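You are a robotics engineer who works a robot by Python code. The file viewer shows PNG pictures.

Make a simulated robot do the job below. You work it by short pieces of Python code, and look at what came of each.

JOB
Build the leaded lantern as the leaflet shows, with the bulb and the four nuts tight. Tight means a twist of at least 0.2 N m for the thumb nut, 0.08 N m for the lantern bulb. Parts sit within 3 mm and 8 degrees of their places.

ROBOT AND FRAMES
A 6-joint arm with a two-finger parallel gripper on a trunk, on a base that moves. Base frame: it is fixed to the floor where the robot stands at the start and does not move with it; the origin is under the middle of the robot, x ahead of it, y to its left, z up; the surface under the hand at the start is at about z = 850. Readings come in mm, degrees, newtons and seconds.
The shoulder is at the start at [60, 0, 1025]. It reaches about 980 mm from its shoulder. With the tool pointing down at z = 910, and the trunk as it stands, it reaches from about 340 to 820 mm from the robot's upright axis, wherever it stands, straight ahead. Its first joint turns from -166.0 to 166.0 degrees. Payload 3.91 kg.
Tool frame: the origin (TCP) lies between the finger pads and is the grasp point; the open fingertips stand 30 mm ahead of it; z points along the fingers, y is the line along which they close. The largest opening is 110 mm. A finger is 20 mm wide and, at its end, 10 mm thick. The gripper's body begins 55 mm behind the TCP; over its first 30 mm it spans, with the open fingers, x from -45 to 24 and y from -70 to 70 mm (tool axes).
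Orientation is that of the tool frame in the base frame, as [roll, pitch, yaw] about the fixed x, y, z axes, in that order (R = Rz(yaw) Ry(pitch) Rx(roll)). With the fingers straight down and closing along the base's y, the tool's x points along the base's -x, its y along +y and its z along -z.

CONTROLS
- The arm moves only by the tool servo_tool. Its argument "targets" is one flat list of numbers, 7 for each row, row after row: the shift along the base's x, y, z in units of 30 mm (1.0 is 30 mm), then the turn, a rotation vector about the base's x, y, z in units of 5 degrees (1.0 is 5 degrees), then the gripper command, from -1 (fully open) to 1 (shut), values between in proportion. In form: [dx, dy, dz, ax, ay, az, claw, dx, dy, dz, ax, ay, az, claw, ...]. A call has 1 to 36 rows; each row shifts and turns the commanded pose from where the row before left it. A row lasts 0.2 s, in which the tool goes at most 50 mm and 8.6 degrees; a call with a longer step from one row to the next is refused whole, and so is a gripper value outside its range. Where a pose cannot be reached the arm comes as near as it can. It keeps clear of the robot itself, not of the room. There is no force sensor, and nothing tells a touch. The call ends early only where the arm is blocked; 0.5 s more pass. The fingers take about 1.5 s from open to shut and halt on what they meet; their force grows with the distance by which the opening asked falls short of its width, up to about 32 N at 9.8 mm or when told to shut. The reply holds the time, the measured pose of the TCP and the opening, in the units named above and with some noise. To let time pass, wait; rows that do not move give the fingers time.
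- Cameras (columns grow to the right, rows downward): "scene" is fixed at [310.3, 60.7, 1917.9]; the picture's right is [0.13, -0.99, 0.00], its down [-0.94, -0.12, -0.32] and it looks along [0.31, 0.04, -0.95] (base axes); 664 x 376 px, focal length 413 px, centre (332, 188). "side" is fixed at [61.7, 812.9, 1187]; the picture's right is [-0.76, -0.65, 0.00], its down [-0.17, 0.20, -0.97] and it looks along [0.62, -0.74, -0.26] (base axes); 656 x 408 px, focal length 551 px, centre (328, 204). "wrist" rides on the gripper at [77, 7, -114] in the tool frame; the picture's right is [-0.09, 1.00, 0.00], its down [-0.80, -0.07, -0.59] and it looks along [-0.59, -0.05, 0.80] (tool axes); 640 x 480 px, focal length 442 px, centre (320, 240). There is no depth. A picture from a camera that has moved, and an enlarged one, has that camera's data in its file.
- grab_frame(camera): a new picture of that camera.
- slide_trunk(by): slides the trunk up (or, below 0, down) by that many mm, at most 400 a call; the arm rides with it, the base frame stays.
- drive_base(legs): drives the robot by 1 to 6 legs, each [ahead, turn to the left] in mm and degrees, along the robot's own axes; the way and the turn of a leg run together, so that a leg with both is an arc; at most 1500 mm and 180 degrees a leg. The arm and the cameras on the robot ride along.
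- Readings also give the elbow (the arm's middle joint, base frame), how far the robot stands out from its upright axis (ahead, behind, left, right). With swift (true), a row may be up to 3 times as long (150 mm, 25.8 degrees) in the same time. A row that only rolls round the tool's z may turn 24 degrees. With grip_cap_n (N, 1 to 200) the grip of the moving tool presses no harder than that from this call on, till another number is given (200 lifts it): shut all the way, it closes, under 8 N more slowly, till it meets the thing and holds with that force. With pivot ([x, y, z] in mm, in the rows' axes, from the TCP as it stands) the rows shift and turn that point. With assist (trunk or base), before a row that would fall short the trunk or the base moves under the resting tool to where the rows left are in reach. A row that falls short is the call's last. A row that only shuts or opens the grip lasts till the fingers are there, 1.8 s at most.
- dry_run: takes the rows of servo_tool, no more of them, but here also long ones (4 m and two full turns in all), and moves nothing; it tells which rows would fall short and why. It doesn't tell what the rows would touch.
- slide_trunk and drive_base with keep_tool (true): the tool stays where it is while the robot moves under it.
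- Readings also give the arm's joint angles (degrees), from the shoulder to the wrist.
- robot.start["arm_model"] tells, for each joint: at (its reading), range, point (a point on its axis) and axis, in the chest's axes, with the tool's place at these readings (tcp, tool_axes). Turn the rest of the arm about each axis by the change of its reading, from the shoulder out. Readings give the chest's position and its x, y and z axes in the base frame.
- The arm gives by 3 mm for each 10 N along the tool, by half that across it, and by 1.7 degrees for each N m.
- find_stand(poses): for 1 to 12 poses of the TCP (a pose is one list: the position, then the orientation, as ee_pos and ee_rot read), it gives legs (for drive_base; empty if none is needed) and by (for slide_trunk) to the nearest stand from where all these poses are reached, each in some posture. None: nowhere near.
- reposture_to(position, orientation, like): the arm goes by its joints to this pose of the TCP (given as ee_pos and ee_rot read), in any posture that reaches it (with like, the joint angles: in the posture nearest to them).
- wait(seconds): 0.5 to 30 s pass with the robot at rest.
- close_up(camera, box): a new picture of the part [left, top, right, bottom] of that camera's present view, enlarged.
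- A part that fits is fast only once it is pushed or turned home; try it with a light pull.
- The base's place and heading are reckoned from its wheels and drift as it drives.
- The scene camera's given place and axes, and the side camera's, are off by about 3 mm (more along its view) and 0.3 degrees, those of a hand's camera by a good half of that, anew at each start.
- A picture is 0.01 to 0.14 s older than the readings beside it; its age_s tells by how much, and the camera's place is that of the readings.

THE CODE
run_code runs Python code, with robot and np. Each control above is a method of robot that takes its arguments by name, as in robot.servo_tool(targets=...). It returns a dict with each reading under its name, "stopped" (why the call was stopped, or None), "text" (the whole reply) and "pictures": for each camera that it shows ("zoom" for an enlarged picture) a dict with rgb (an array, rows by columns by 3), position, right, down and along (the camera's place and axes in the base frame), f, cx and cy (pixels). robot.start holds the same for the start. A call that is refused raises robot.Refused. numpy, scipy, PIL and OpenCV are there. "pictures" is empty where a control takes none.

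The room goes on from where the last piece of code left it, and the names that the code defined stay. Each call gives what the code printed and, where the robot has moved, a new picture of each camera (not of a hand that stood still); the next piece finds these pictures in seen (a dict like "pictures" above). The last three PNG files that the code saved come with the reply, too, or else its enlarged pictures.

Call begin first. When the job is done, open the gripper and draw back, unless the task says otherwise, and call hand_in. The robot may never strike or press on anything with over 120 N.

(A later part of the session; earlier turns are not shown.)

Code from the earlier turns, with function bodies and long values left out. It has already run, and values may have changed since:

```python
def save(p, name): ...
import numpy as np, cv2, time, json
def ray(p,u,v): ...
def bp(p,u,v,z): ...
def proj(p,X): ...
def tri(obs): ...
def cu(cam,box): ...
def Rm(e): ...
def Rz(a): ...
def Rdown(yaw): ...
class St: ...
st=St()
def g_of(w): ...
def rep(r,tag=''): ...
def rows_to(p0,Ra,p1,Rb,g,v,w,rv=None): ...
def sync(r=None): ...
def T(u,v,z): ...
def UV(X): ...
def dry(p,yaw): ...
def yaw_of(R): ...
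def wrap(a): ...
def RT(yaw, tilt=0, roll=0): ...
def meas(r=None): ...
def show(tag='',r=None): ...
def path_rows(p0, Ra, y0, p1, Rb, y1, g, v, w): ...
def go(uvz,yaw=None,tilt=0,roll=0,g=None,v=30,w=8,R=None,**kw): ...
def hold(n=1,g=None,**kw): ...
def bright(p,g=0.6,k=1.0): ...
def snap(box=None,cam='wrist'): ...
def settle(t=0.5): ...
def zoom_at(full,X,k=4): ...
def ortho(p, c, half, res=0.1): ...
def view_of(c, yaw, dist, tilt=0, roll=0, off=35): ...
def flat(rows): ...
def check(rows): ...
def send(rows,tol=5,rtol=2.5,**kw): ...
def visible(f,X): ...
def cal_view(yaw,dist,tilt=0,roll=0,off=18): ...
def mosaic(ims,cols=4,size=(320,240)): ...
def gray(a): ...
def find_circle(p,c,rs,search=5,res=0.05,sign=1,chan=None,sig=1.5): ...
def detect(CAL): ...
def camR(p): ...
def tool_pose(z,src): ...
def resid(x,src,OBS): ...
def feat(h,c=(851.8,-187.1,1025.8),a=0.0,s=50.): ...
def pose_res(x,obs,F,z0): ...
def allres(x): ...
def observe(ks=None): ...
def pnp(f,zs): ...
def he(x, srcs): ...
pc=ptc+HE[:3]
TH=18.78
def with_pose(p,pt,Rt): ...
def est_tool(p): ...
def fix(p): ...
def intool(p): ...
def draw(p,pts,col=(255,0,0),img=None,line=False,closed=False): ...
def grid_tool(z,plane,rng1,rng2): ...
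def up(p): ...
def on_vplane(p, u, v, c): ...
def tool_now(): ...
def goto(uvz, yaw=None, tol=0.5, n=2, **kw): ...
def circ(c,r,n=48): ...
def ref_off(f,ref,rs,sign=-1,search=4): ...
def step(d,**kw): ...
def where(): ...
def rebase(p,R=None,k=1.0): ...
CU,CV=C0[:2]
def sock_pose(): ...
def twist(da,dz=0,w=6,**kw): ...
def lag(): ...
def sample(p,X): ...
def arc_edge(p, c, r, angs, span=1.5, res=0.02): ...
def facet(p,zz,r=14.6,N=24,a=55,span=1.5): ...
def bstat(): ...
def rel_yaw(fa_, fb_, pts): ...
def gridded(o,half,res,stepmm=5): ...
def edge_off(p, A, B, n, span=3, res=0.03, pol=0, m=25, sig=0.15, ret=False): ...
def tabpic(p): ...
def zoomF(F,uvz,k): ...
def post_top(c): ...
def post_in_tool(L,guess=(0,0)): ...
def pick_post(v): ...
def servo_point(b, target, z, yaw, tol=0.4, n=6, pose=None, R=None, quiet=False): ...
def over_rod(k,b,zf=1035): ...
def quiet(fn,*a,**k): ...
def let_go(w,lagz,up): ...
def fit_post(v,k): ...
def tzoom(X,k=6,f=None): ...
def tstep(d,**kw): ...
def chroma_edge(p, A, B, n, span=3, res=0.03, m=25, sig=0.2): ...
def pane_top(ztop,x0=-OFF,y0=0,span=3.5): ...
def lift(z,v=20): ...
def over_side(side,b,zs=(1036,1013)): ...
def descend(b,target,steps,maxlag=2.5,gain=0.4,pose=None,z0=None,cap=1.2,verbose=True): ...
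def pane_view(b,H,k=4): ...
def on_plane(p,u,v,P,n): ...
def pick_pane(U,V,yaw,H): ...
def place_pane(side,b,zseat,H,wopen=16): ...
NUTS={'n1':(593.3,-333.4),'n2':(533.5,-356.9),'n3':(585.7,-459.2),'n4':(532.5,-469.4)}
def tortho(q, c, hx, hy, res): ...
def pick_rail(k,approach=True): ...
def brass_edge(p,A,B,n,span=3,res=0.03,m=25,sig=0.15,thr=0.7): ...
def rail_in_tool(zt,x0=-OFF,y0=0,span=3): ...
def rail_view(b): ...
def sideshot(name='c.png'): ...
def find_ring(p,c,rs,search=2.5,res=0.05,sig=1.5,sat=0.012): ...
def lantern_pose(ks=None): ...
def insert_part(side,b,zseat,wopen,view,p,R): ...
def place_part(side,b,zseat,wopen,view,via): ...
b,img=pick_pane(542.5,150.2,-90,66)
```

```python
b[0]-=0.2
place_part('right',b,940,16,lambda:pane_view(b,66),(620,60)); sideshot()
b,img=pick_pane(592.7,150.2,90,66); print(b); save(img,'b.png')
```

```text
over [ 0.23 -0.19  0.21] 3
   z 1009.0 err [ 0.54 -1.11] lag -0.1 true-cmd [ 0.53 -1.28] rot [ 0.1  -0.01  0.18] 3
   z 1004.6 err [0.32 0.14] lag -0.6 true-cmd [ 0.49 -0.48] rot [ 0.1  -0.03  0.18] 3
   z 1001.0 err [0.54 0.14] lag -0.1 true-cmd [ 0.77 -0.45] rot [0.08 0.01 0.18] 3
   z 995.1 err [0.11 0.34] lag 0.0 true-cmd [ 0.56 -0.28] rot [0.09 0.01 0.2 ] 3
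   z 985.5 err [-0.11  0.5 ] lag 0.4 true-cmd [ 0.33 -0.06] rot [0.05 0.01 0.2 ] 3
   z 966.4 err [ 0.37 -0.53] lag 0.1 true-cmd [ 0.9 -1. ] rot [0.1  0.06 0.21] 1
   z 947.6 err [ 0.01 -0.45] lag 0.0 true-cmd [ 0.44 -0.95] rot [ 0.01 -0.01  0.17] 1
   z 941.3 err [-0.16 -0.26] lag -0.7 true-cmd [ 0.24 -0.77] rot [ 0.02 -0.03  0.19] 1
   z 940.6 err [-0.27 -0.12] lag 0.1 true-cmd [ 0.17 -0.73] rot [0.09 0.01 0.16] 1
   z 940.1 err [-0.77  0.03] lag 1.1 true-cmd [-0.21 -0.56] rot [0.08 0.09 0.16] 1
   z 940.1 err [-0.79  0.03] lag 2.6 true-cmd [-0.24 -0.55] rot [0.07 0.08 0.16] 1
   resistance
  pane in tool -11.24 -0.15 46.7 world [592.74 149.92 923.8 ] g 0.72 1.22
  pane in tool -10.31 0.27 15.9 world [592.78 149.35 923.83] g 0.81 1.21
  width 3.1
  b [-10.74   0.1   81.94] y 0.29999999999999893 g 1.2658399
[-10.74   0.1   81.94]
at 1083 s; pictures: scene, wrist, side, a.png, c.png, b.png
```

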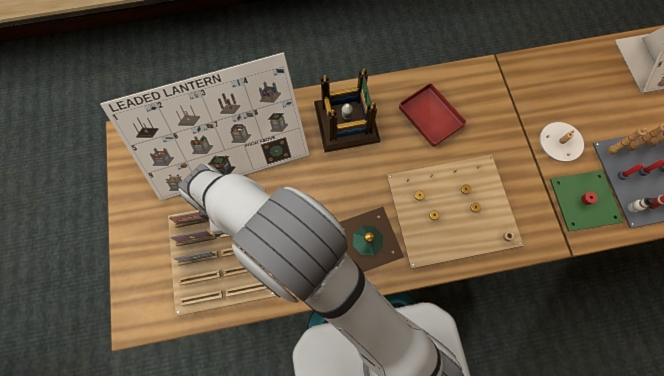

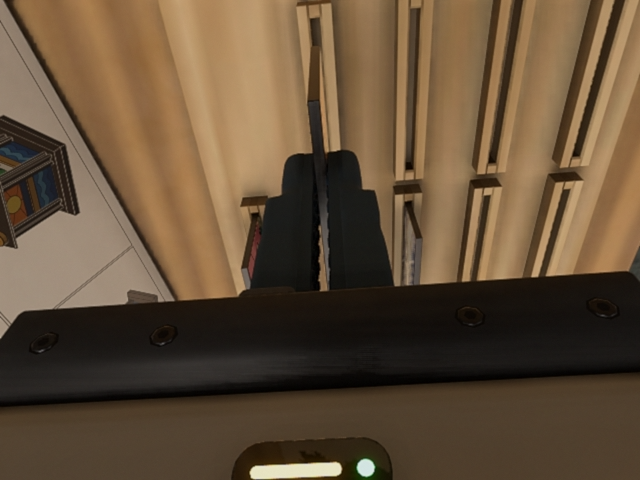

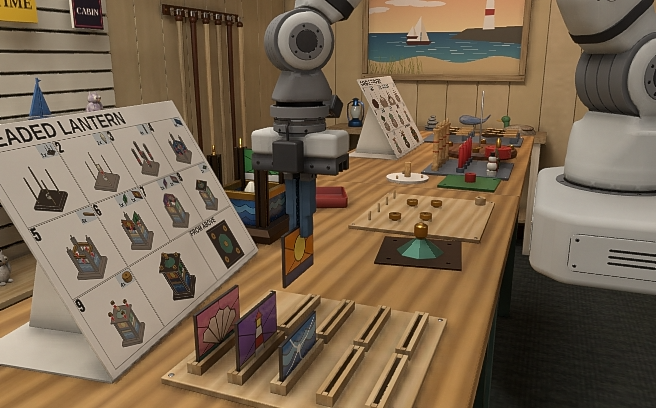

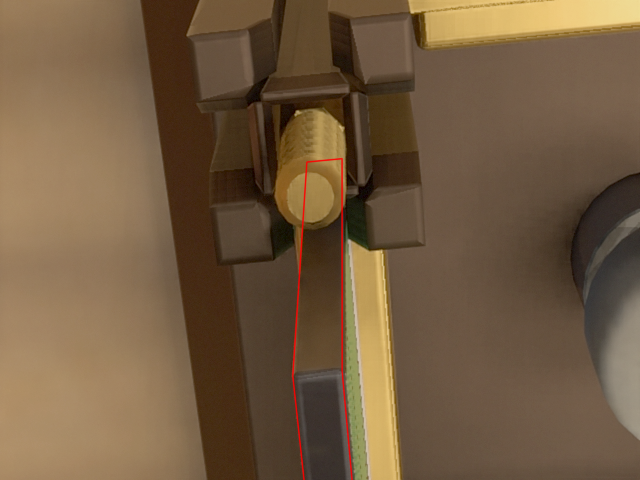

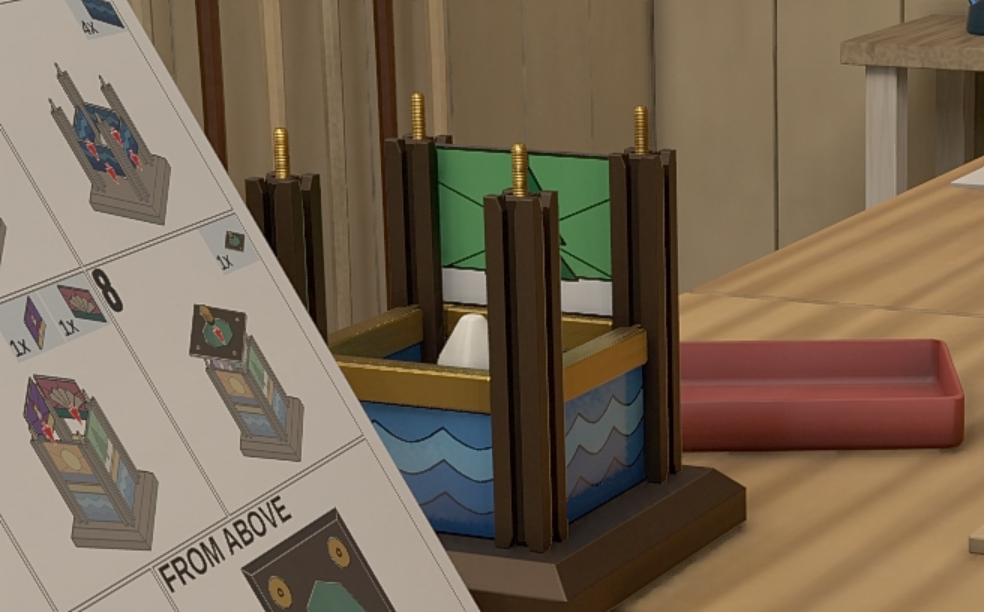

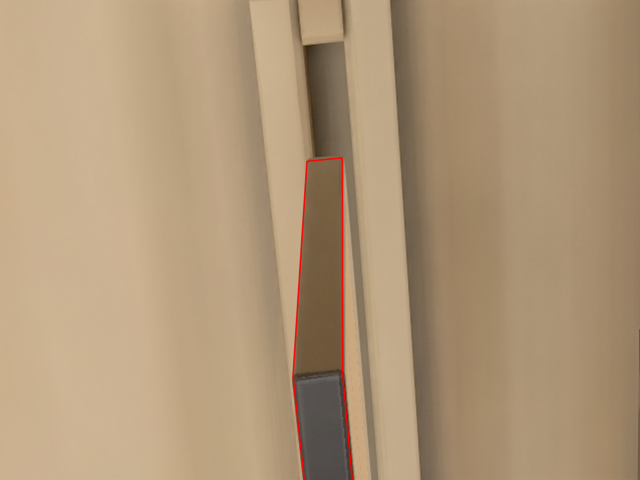

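```python
place_part('front',b,940,16,lambda:pane_view(b,66),(620,60)); sideshot()
b,img=pick_pane(592.7,262,90,66); print(b); save(img,'b.png')
```

```text
over [ 0.34  0.09 -0.41] 3
   z 1008.5 err [-0.07  0.32] lag -0.4 true-cmd [-0.72 -0.73] rot [-0.04 -0.1   0.11] 3
   z 1004.6 err [0.64 0.62] lag -0.3 true-cmd [-0.08 -0.43] rot [-0.04 -0.16  0.13] 3
   z 1000.8 err [0.09 0.87] lag -0.1 true-cmd [-0.31  0.03] rot [-0.02 -0.1   0.12] 3
   z 995.0 err [ 0.67 -0.19] lag 0.1 true-cmd [ 0.24 -0.63] rot [-0.05 -0.12  0.11] 2
   z 985.4 err [ 1.09 -0.16] lag 0.5 true-cmd [ 0.96 -0.56] rot [-0.08 -0.1   0.07] 2
   z 966.1 err [ 0.68 -0.54] lag -0.1 true-cmd [ 0.85 -1.01] rot [-0.02 -0.12  0.11] 1
   z 946.8 err [-0.61  0.16] lag -0.8 true-cmd [-0.15 -0.47] rot [-0.03 -0.06  0.14] 1
   z 942.5 err [-0.14  0.22] lag 0.1 true-cmd [ 0.15 -0.51] rot [ 0.04 -0.17  0.06] 1
   z 941.2 err [-0.66  0.28] lag 0.3 true-cmd [-0.36 -0.38] rot [-0.01 -0.17  0.09] 1
   z 940.2 err [-0.49  0.21] lag 0.8 true-cmd [-0.12 -0.49] rot [ 0.02 -0.12  0.09] 1
   z 939.0 err [-0.77  0.63] lag 1.1 true-cmd [-0.43 -0.11] rot [ 0.05 -0.13  0.07] 1
   z 939.4 err [-0.51  0.17] lag 2.9 true-cmd [-0.39 -0.79] rot [ 0.2  -0.29  0.05] 1
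   resistance
  pane in tool -11.45 -1.17 44.3 world [593.23 262.11 923.82] g 0.65 0.99
  pane in tool -11.03 0.66 17.1 world [592.84 261.99 923.82] g 0.72 0.99
  pane in tool -11.03 0.63 17.1 world [592.87 261.99 923.82] g 0.71 0.97
  pane in tool -10.49 -0.21 16.1 world [593.71 262.09 923.82] g 0.69 1.01
  width 3.3
  b [-9.96  0.1  82.04] y 0.389999999999999 g 0.96309036
[-9.96  0.1  82.04]
at 1129 s; pictures: scene, wrist, side, a.png, c.png, b.png
```

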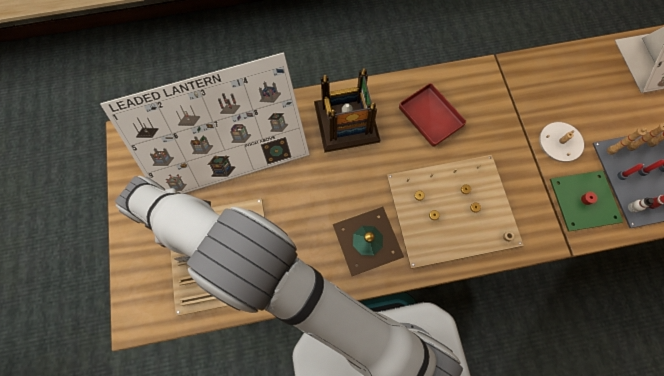

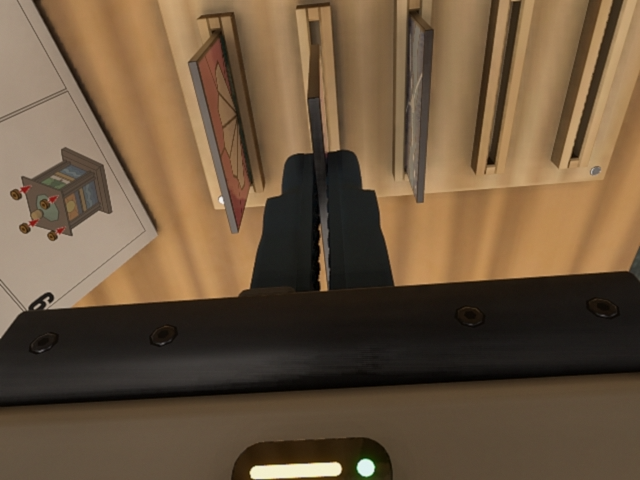

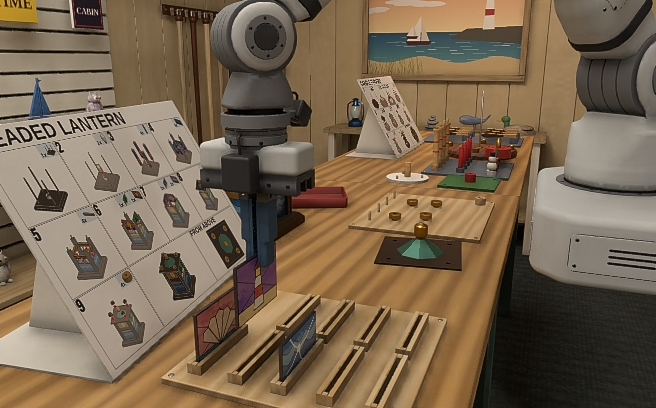

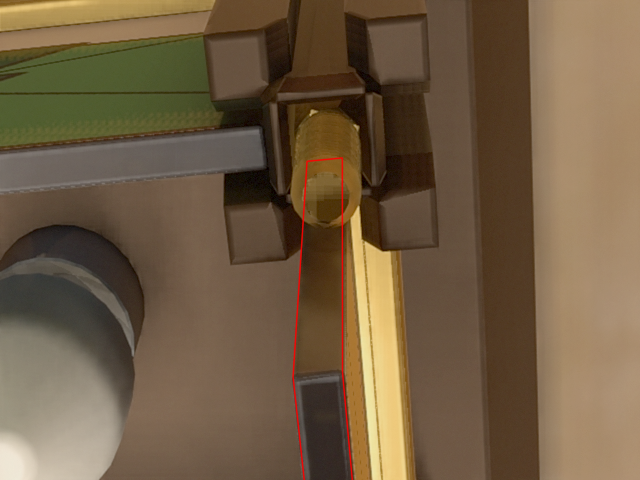

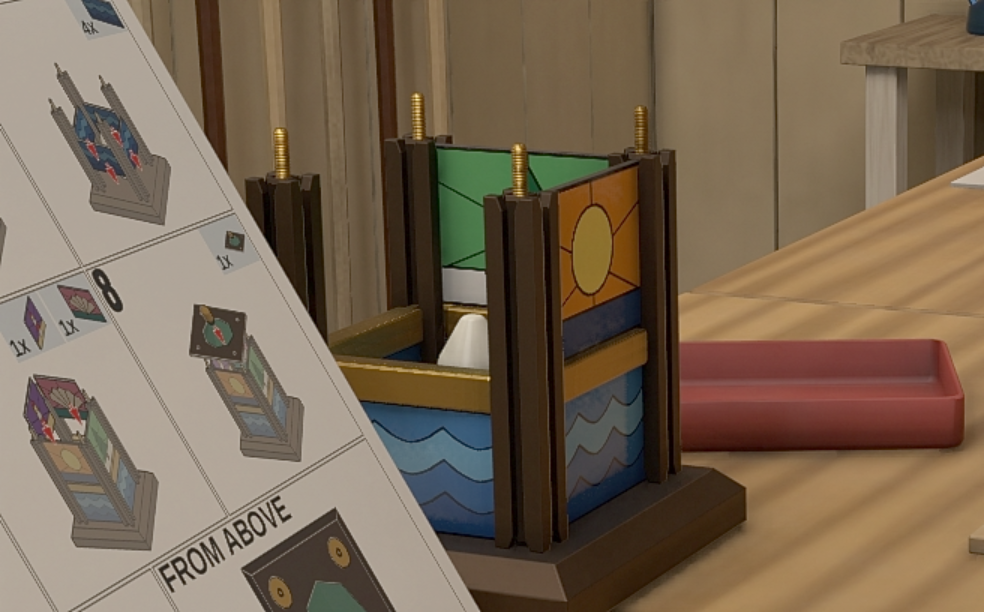

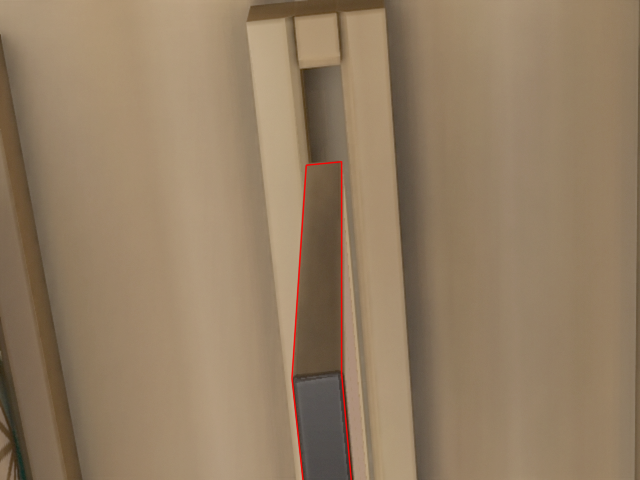

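```python
place_part('left',b,940,16,lambda:pane_view(b,66),(620,60)); sideshot()
b,img=pick_pane(643,262,-90,66); print(b); save(img,'b.png')
```

```text
over [ 0.29 -0.28 -0.42] 3
   z 1008.6 err [ 0.58 -0.17] lag -0.1 true-cmd [ 0.07 -0.14] rot [-0.03  0.24 -0.31] 3
   z 1005.0 err [ 0.91 -0.14] lag 0.3 true-cmd [ 0.61 -0.08] rot [-0.06  0.22 -0.32] 3
   z 1000.7 err [ 0.3  -0.75] lag 0.0 true-cmd [ 0.36 -0.73] rot [-0.03  0.22 -0.3 ] 3
   z 994.7 err [ 0.87 -0.35] lag 0.0 true-cmd [ 0.89 -0.57] rot [-0.07  0.19 -0.33] 2
   z 984.9 err [ 0.25 -0.03] lag 0.1 true-cmd [ 0.6  -0.32] rot [-0.02  0.18 -0.34] 2
   z 966.8 err [0.54 0.17] lag 0.6 true-cmd [ 0.9  -0.13] rot [-0.    0.18 -0.39] 1
   z 948.1 err [0.63 0.38] lag 0.3 true-cmd [1.12 0.09] rot [-0.01  0.16 -0.38] 1
   z 941.4 err [0.17 0.52] lag -0.4 true-cmd [0.79 0.23] rot [-0.02  0.25 -0.32] 1
   z 939.9 err [0.49 0.43] lag -0.5 true-cmd [1.03 0.18] rot [-0.04  0.2  -0.37] 1
   z 939.5 err [0.98 0.44] lag 0.6 true-cmd [1.19 0.22] rot [-0.06 -0.04 -0.36] 1
   z 939.8 err [0.38 0.59] lag 2.4 true-cmd [0.52 0.32] rot [-0.04 -0.08 -0.28] 1
   resistance
  pane in tool -9.17 1.77 43.4 world [644.39 262.   923.81] g 1.02 0.75
  pane in tool -10.46 -1.56 16.0 world [642.58 261.92 923.82] g 1.02 0.77
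  pane in tool -11.00 0.30 16.8 world [644.12 262.09 923.82] g 1.03 0.77
  width 3.2
  b [-10.62   0.1   82.9 ] y 0.23999999999999888 g 0.838859
[-10.62   0.1   82.9 ]
at 1176 s; pictures: scene, wrist, side, a.png, c.png, b.png
```

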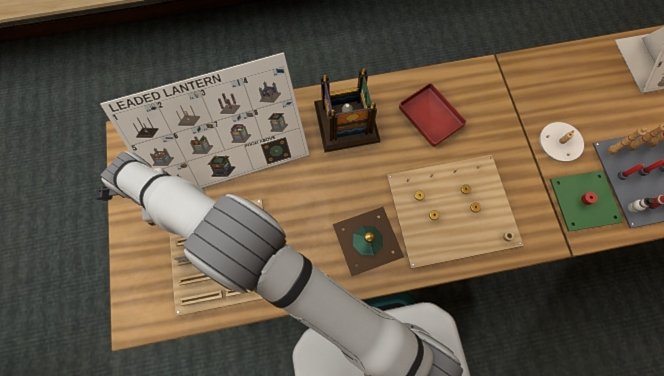

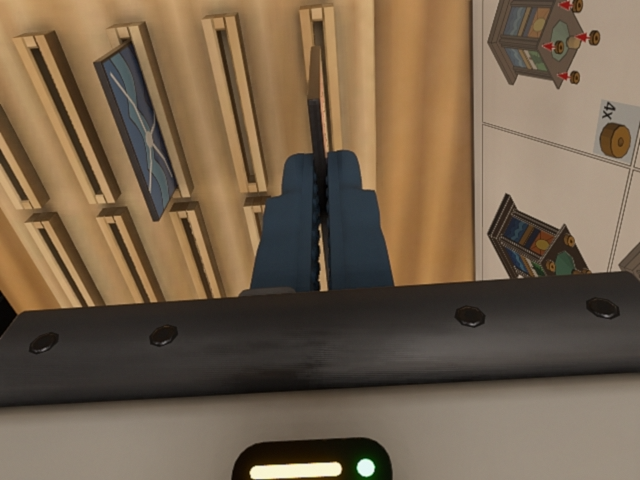

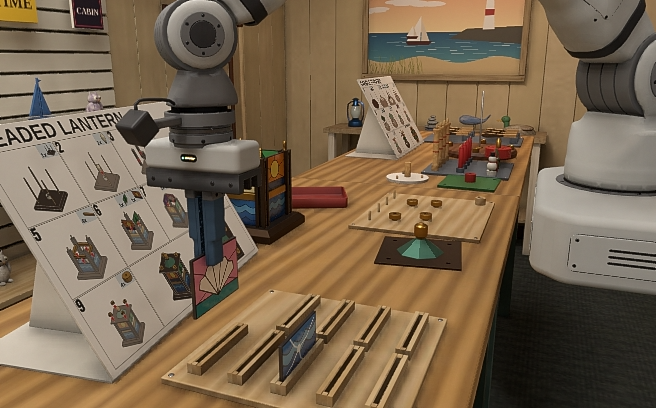

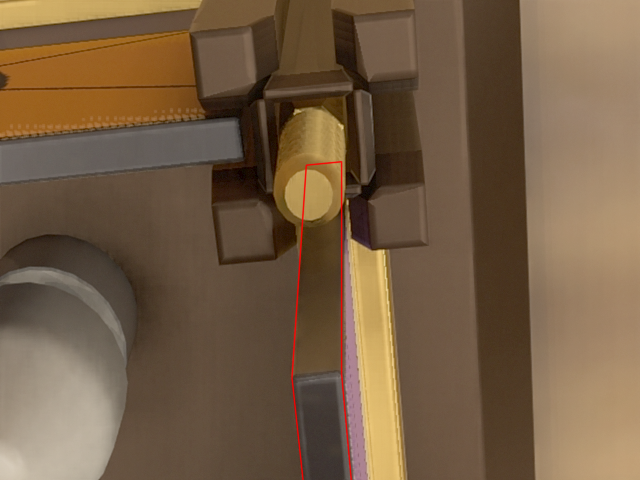

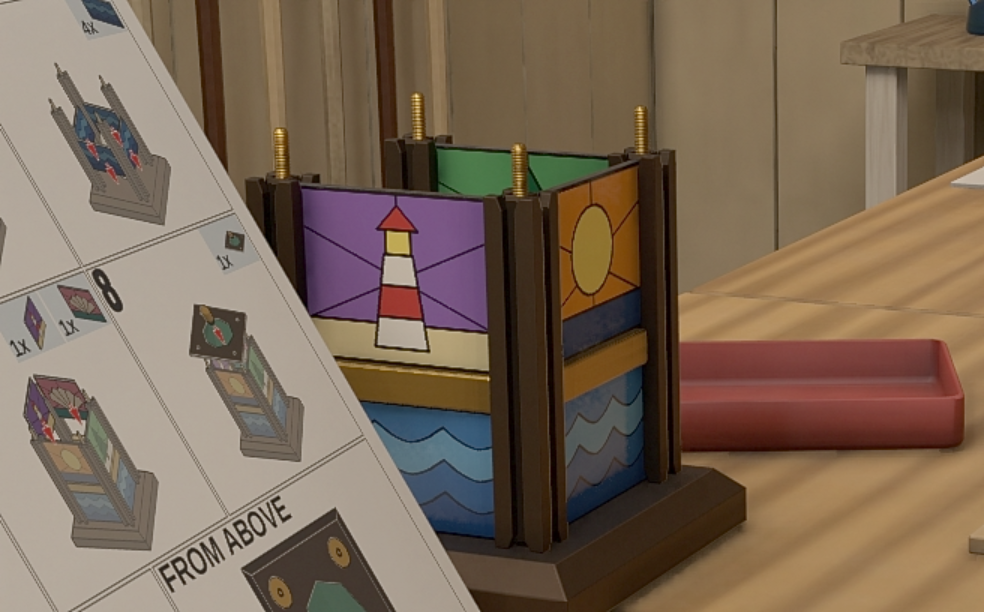

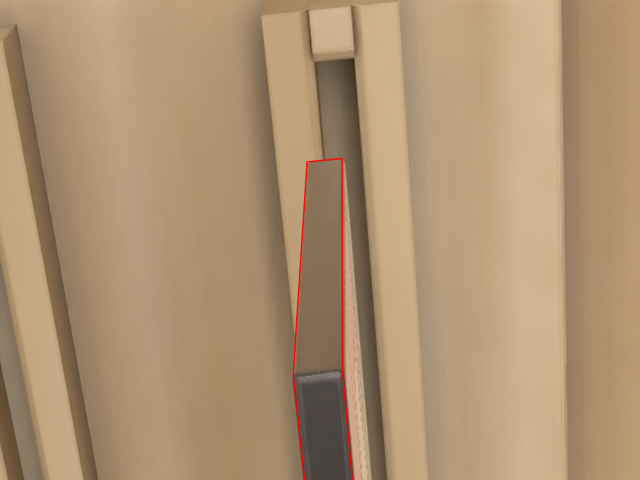

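```python
place_part('back',b,940,16,lambda:pane_view(b,66),(620,60)); sideshot()
go([830,-189,1120],45); go([860,-189,1130],0,tilt=18,g=-1); p,R,F=lantern_pose()
z=zoomF(F,[CU,CV,1008],1.8); save(cv2.resize(bright(z,.7),None,fx=1.6,fy=1.6),'b.png')
go([800,-189,1130],0)
```

```text
over [ 0.24 -0.31  0.25] 3
   z 1009.1 err [-0.31 -0.07] lag -0.1 true-cmd [ 0.83 -0.44] rot [-0.04  0.31 -0.07] 3
   z 1004.4 err [-0.24 -0.  ] lag -0.8 true-cmd [ 0.97 -0.34] rot [-0.07  0.36 -0.09] 3
   z 1000.8 err [-0.83  0.26] lag -0.4 true-cmd [ 0.38 -0.07] rot [-0.07  0.36 -0.06] 3
   z 994.4 err [0.05 0.33] lag -0.8 true-cmd [ 0.92 -0.06] rot [-0.03  0.35 -0.07] 3
   z 985.1 err [-0.16  0.55] lag -0.1 true-cmd [0.61 0.18] rot [-0.05  0.29 -0.06] 3
   z 966.1 err [0.38 0.85] lag -0.6 true-cmd [1.2  0.65] rot [-0.05  0.33 -0.12] 1
   z 948.8 err [ 0.05 -0.07] lag 0.6 true-cmd [0.93 0.  ] rot [-0.06  0.37 -0.11] 1
   z 941.7 err [-0.16  0.2 ] lag 0.0 true-cmd [0.67 0.19] rot [-0.01  0.34 -0.16] 1
   z 940.5 err [-0.9  -0.72] lag 0.3 true-cmd [-0.14 -0.68] rot [-0.05  0.3  -0.16] 1
   z 940.1 err [-0.79 -0.74] lag 1.4 true-cmd [ 0.06 -0.73] rot [-0.02  0.36 -0.19] 1
   z 940.0 err [-0.71 -0.73] lag 2.9 true-cmd [ 0.12 -0.72] rot [-0.02  0.34 -0.2 ] 1
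   resistance
  pnp [('NL', 0.99), ('NR', 0.99), ('FL', 0.99), ('FR', 0.99)] res 0.02 true [ 859.89 -189.86 1130.09] read [ 860.2  -189.96 1130.15] true-cmd [-0.11 -0.86  0.09] [-0.1   0.04  0.01]
at 1212 s; pictures: scene, wrist, side, a.png, c.png, b.png
```

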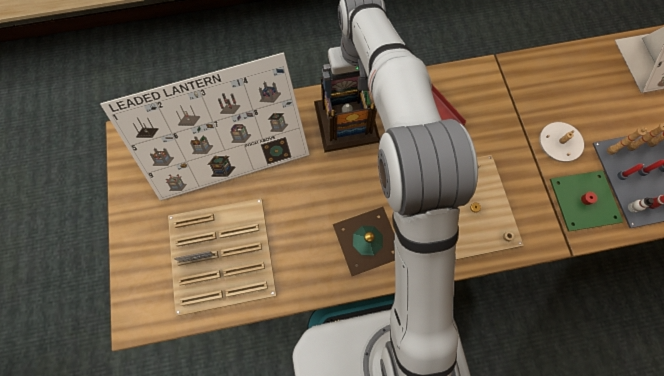

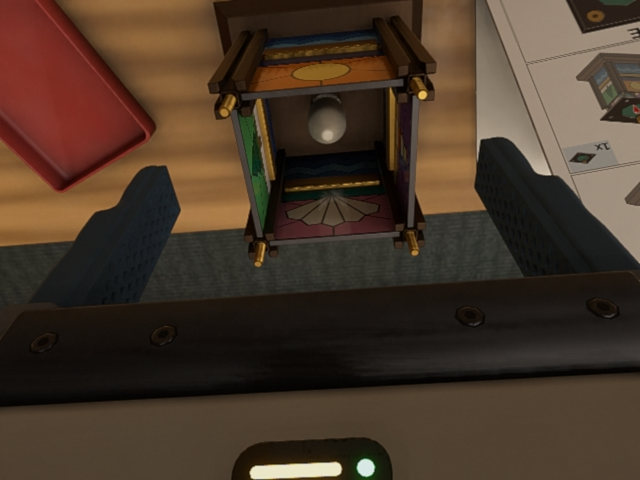

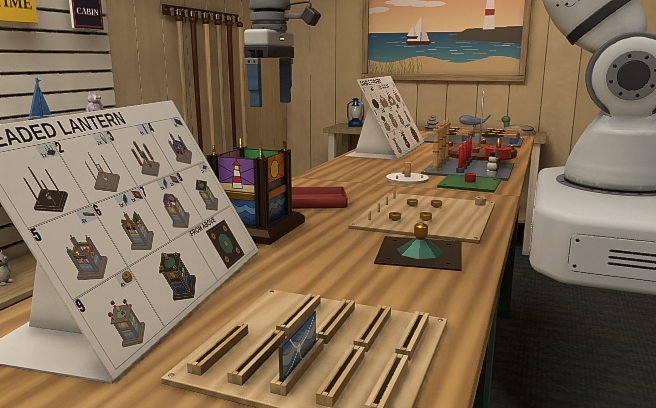

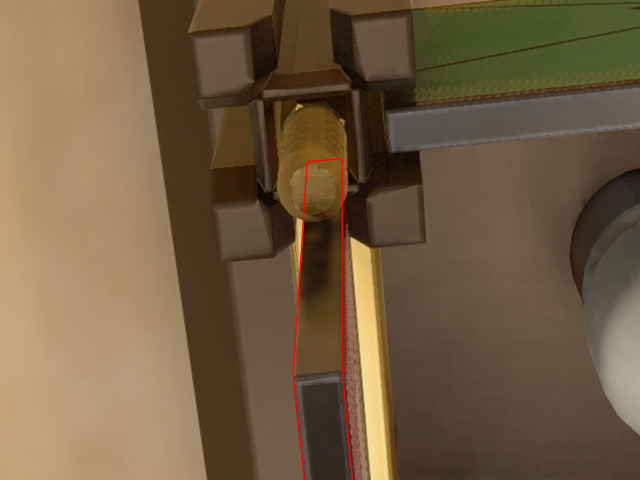

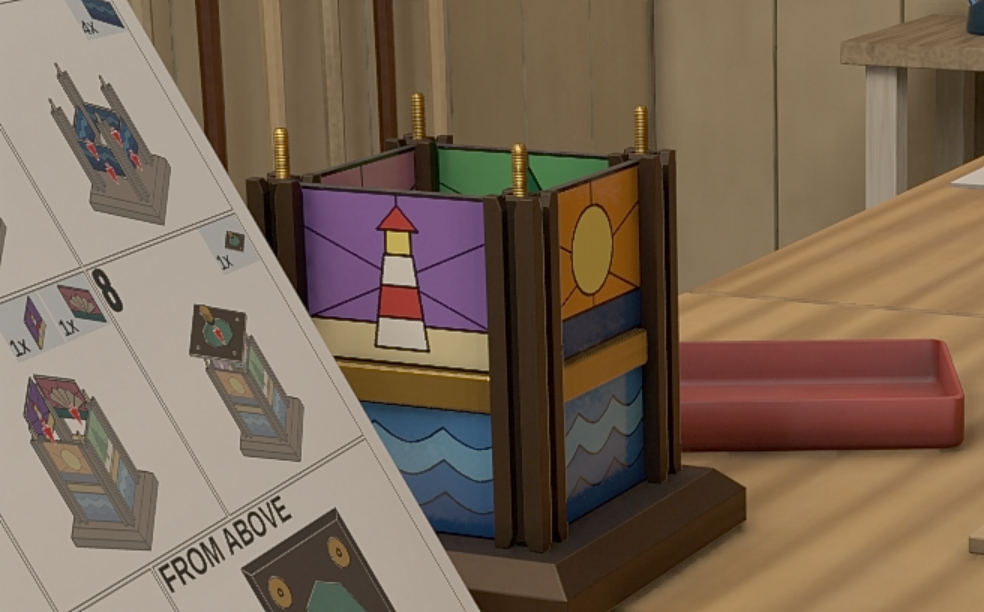

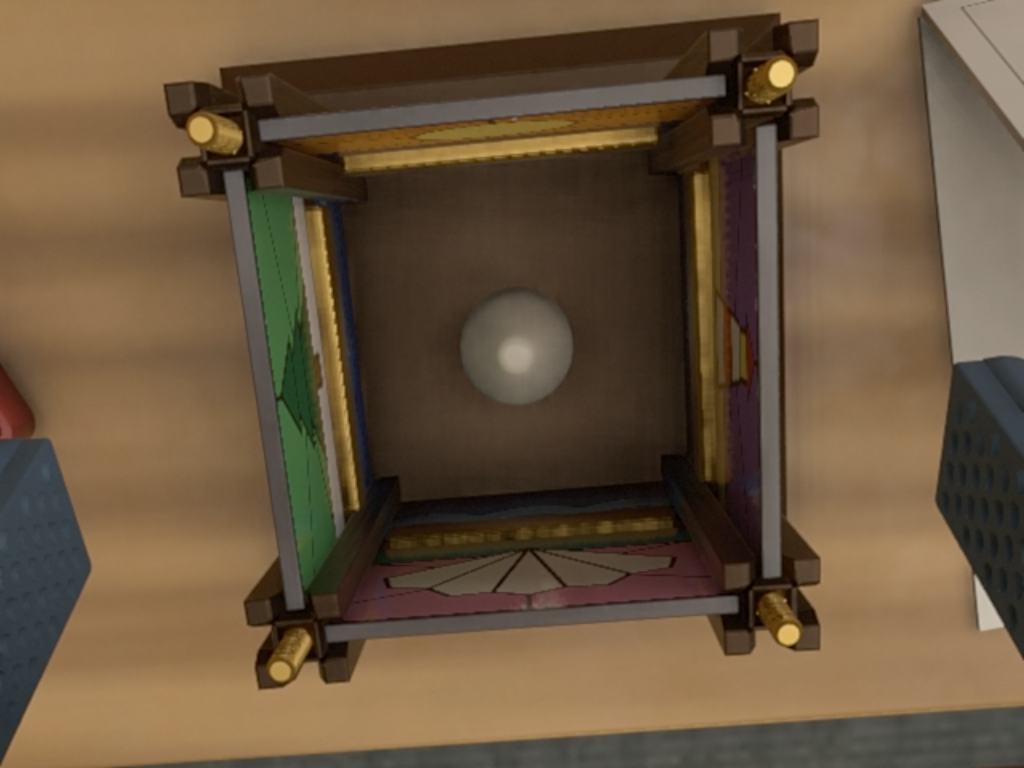

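```python
go([620,-180,1100],0)
r=robot.slide_trunk(by=-190,keep_tool=True); print(r['text']); st.last=r; settle(); p,R=est_tool(snap()); print(UV(p)); rebase(UV(p),R)
for u,v,z,y in [(495,-175,910,17),(470,-175,1000,17),(495,-175,1050,17)]: print(dry(T(u,v,z),TH+y))
```

```text
time: 1216.8
ee_pos: [644.7, 28.8, 1103.9]
ee_rot: [179.7, 0.0, -161.2]
gripper_width: 110.0
joint angles: [2.0, 0.4, 0.0, 105.4, 0.2, 74.2, -1.8]
elbow: [292.8, -77.6, 1371.4]
trunk travel left (down, up): [-398.0, 212.0]
robot x, y, heading: [195.5, -109.4, 19.1]
stands out: [512.0, 260.0, 263.0, 263.0]
chest position: [198.5, -110.4, 972.7]
chest axes: [[0.9452, 0.3265, -0.0001], [-0.3265, 0.9452, 0.0], [0.0, 0.0, 1.0]]
[ 620.06 -180.44 1102.98]
every row is in reach
every row is in reach
every row is in reach
at 1217 s; pictures: scene, wrist, side
```

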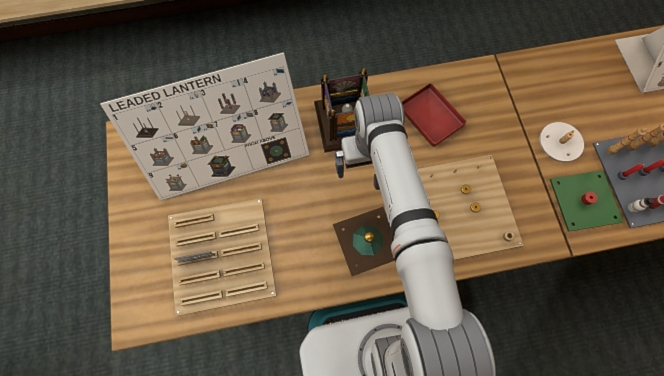

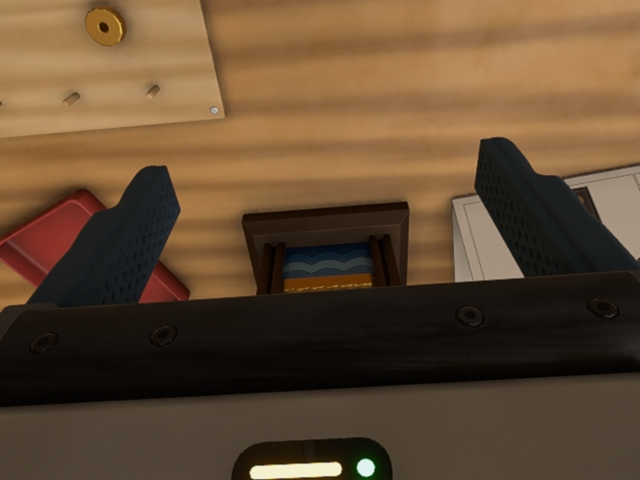

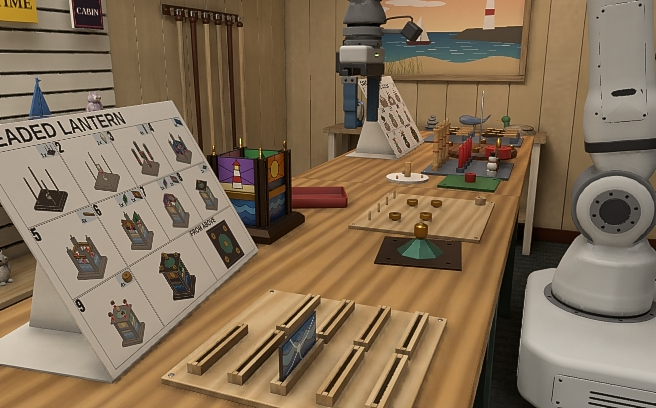

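```python
go([465,-178,1020],10); settle(); show(); Q1=fix(snap()); save(ortho(Q1,[495,-178,853],100,0.25),'a.png')
go([495,-205,1020],100); settle(); show(); Q2=fix(snap()); save(ortho(Q2,[495,-178,853],100,0.25),'b.png')
sb=snap([370,210,470,275],'side'); save(cv2.resize(bright(sb,.7),None,fx=1.5,fy=1.5),'c.png')
```

```text
t=1219 uvz [ 462.47 -177.54 1018.4 ] yaw 10.02 | m-c [-2.53  0.46 -1.6 ] [-0.1  -0.02  0.02] | w 110.0 J7 -11.6 
 t=1223 uvz [ 494.88 -203.66 1018.1 ] yaw 100.12 | m-c [-0.12  1.34 -1.9 ] [-0.08 -0.12  0.12] | w 110.0 J7 -107.3
at 1223 s; pictures: scene, wrist, side, a.png, b.png, c.png
```

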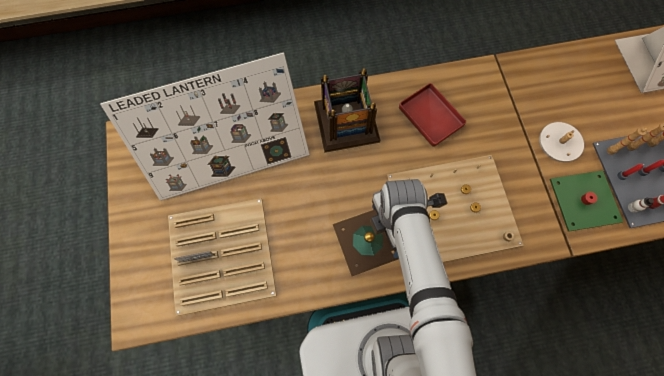

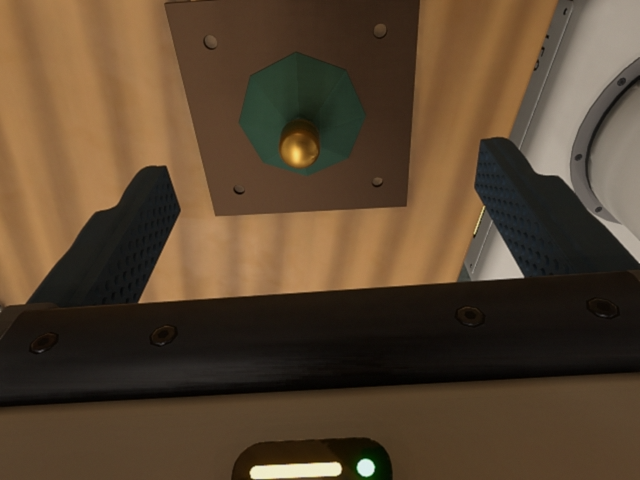

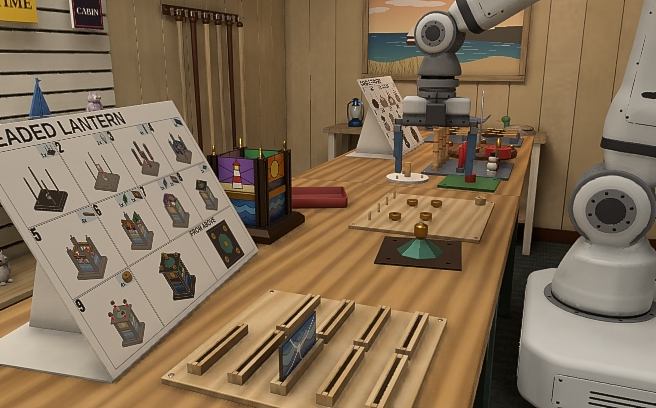

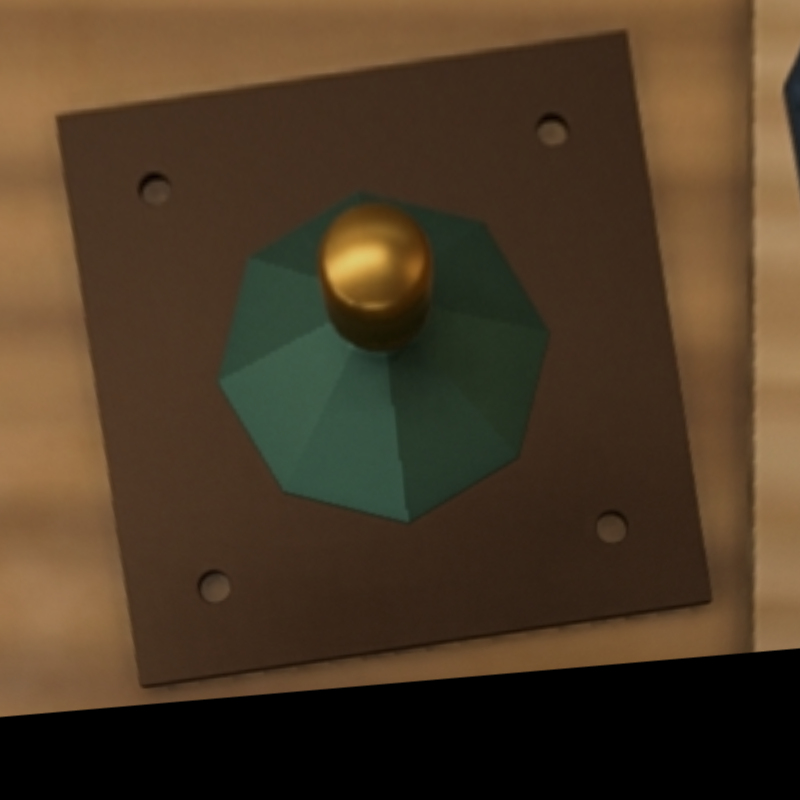

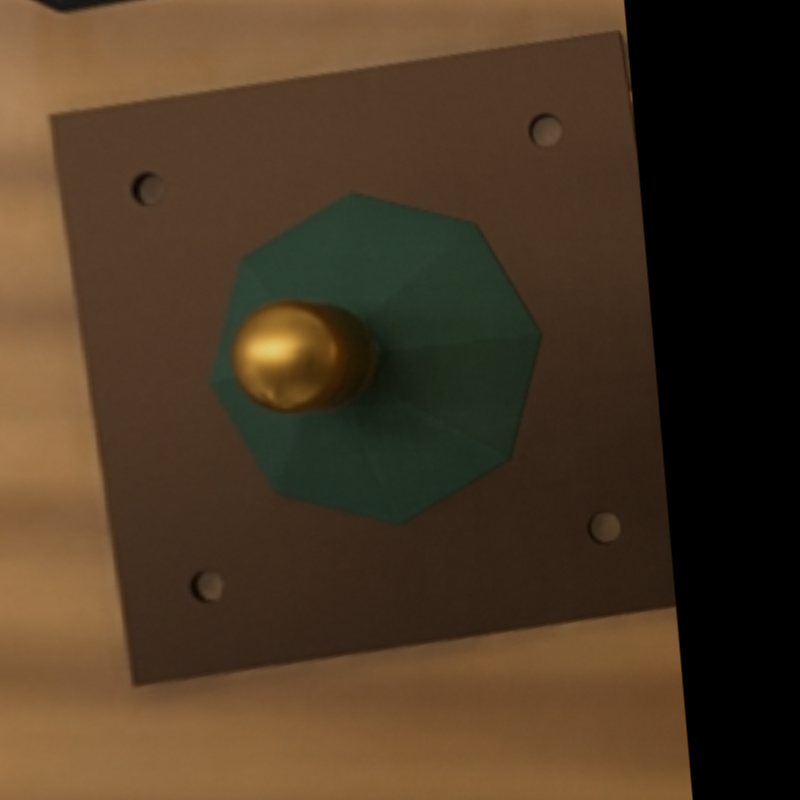

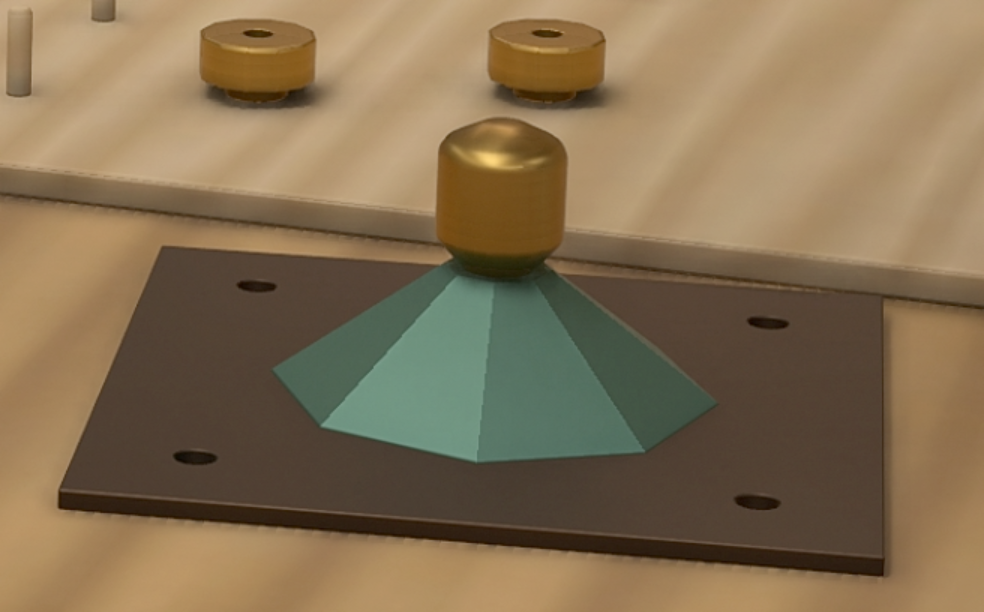

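```python
RO=np.array([505.2,-173.3,854.]); RA=8.45
for u,v in [(502,120),(438,160),(567,162),(437,235),(565,238),(455,262),(545,264),(273,371),(717,404)]: print(on_vplane(sb,u/1.5,v/1.5,RO))
print('nut')
for u,v in [(200,34),(316,35),(201,78),(314,80),(227,93),(287,94)]: print(on_vplane(sb,u/1.5,v/1.5,[*NUTS['n1'],860]))
```

```text
(-2.1, 906.0)
(-13.6, 897.5)
(10.2, 898.4)
(-13.2, 882.8)
(10.5, 883.6)
(-9.6, 877.6)
(7.1, 878.2)
(-42.9, 853.9)
(40.1, 852.5)
nut
(-14.6, 870.5)
(11.0, 871.2)
(-14.1, 860.4)
(10.9, 860.8)
(-8.2, 857.1)
(5.1, 857.4)
at 1223 s; pictures: none, as the robot has not moved
```

```python
def roof_in_tool(zt,guess=(0,0),search=3.5):
    P=[];vs=[]
    for sg in (1,-1):
        a=tzoom([guess[0],guess[1]+sg*70.71,zt],6)
        # give the tool-frame picture a fake table frame so that find_ring can be used
        q=dict(a); M=Rz(TH)
        for k in ('position','right','down','along'): q[k]=M@a[k]
        X,r,sc,vis=find_ring(q,np.array([guess[0],guess[1]+sg*70.71,zt]),np.arange(3.9,4.3,0.06),search=search,sat=0.008); P.append(X); vs.append(vis); print('   hole',X,round(r,2),round(float(sc),2))
    c=(P[0]+P[1])/2; d=P[0]-P[1]; ang=np.degrees(np.arctan2(-d[0],d[1]))
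    print('  roof in tool',c,'span %.2f'%np.linalg.norm(d),'turn about tool z %.2f'%ang)
    return c,ang,np.linalg.norm(d),mosaic(vs,2,(400,400))
ya=RA+45
go([RO[0],RO[1],1000],ya,g=g_of(42)); go([RO[0],RO[1],950],ya,v=15); settle(); F=fix(snap()); rebase(UV(F['pt']),F['Rt'],0.7)
go([RO[0],RO[1],950],ya); settle(); F=fix(snap()); print(UV(F['pt'])); c,ang,sp,img=roof_in_tool(UV(F['pt'])[2]-854); save(img,'a.png')
```

```text
[ 504.69 -173.1   950.57]
   hole [-0.62 70.88 96.57] 4.26 0.97
   hole [ -1.28 -71.38  96.57] 4.14 0.94
  roof in tool [-0.95 -0.25 96.57] span 142.27 turn about tool z -0.26
at 1228 s; pictures: scene, wrist, side, a.png
```

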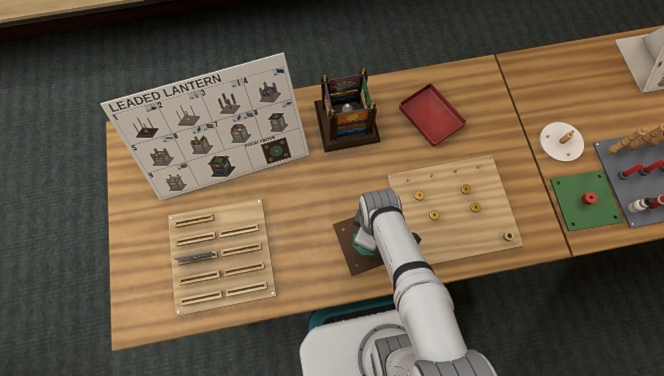

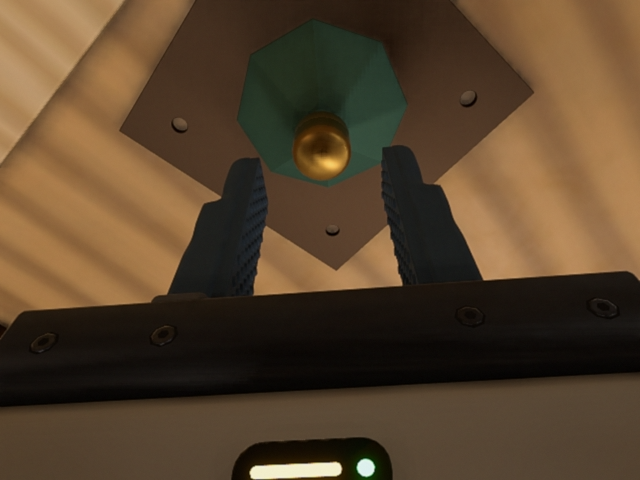

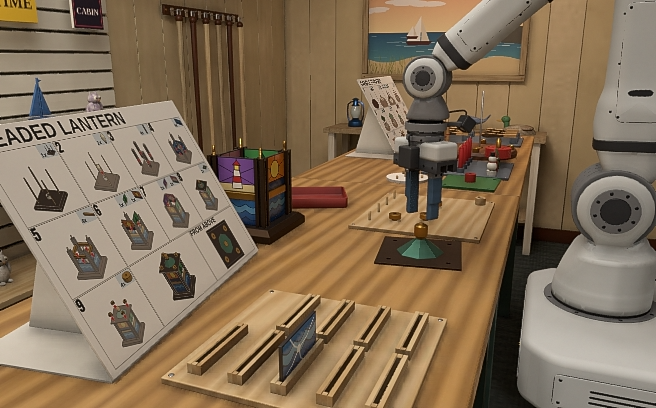

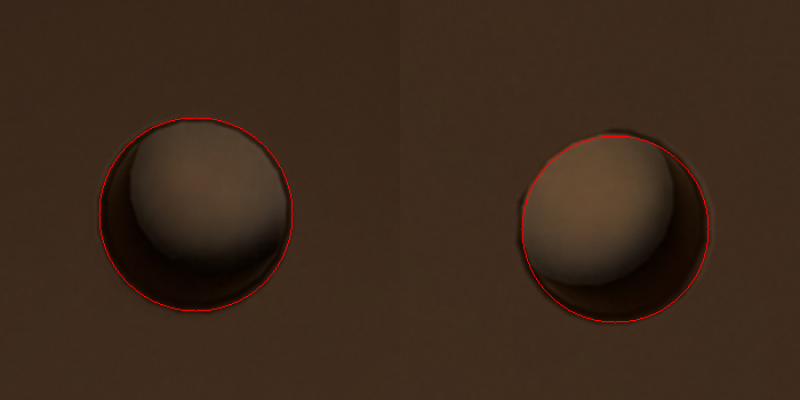

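```python
def roof_meas(zt,guess=(0,0),search=3.5):
    c,ang,sp,img=roof_in_tool(zt,guess,search); k=141.42/(sp-0.2); c2=pc+(c-pc)*k; print('  scaled',c2); return c2,ang,img
go([RO[0]+0.2,RO[1],914],ya,v=8)
for i in range(5):
    settle(); F=fix(snap()); c,ang,img=roof_meas(UV(F['pt'])[2]-854.3); print(UV(F['pt']))
    if (abs(c[0])<0.6 and abs(c[1])<0.6) or i==4: break
    tstep([c[0]*.8,c[1]*.8,0])
hold(1,g=1.0,grip_cap_n=28); hold(4); settle(); show(); c,ang,img=roof_meas(c[2],c[:2])
lift(990,v=15); settle(); c,ang,img=roof_meas(c[2],c[:2]); save(img,'a.png')
sb=snap([360,140,490,225],'side'); save(cv2.resize(bright(sb,.7),None,fx=1.5,fy=1.5),'c.png')
```

```text
hole [-0.08 70.73 59.54] 4.2 0.97
   hole [ -0.73 -70.73  59.54] 4.08 0.95
  roof in tool [-0.4   0.   59.54] span 141.47 turn about tool z -0.26
  scaled [-0.48 -0.01 59.72]
[ 504.88 -174.29  913.84]
 t=1232 uvz [ 504.74 -173.74  913.7 ] yaw 53.62 | m-c [-0.66 -0.44 -0.3 ] [-0.18 -0.24  0.17] | w 23.1 J7 -54.2 
   hole [-0.96 71.33 59.72] 4.26 0.96
   hole [ -0.11 -70.44  59.72] 4.08 0.94
  roof in tool [-0.53  0.44 59.72] span 141.77 turn about tool z 0.34
  scaled [-0.45  0.45 59.53]
   hole [-0.87 71.28 59.53] 4.26 0.97
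   hole [ -0.02 -70.34  59.53] 4.08 0.96
  roof in tool [-0.45  0.47 59.53] span 141.62 turn about tool z 0.34
  scaled [-0.45  0.47 59.53]
at 1235 s; pictures: scene, wrist, side, a.png, c.png
```

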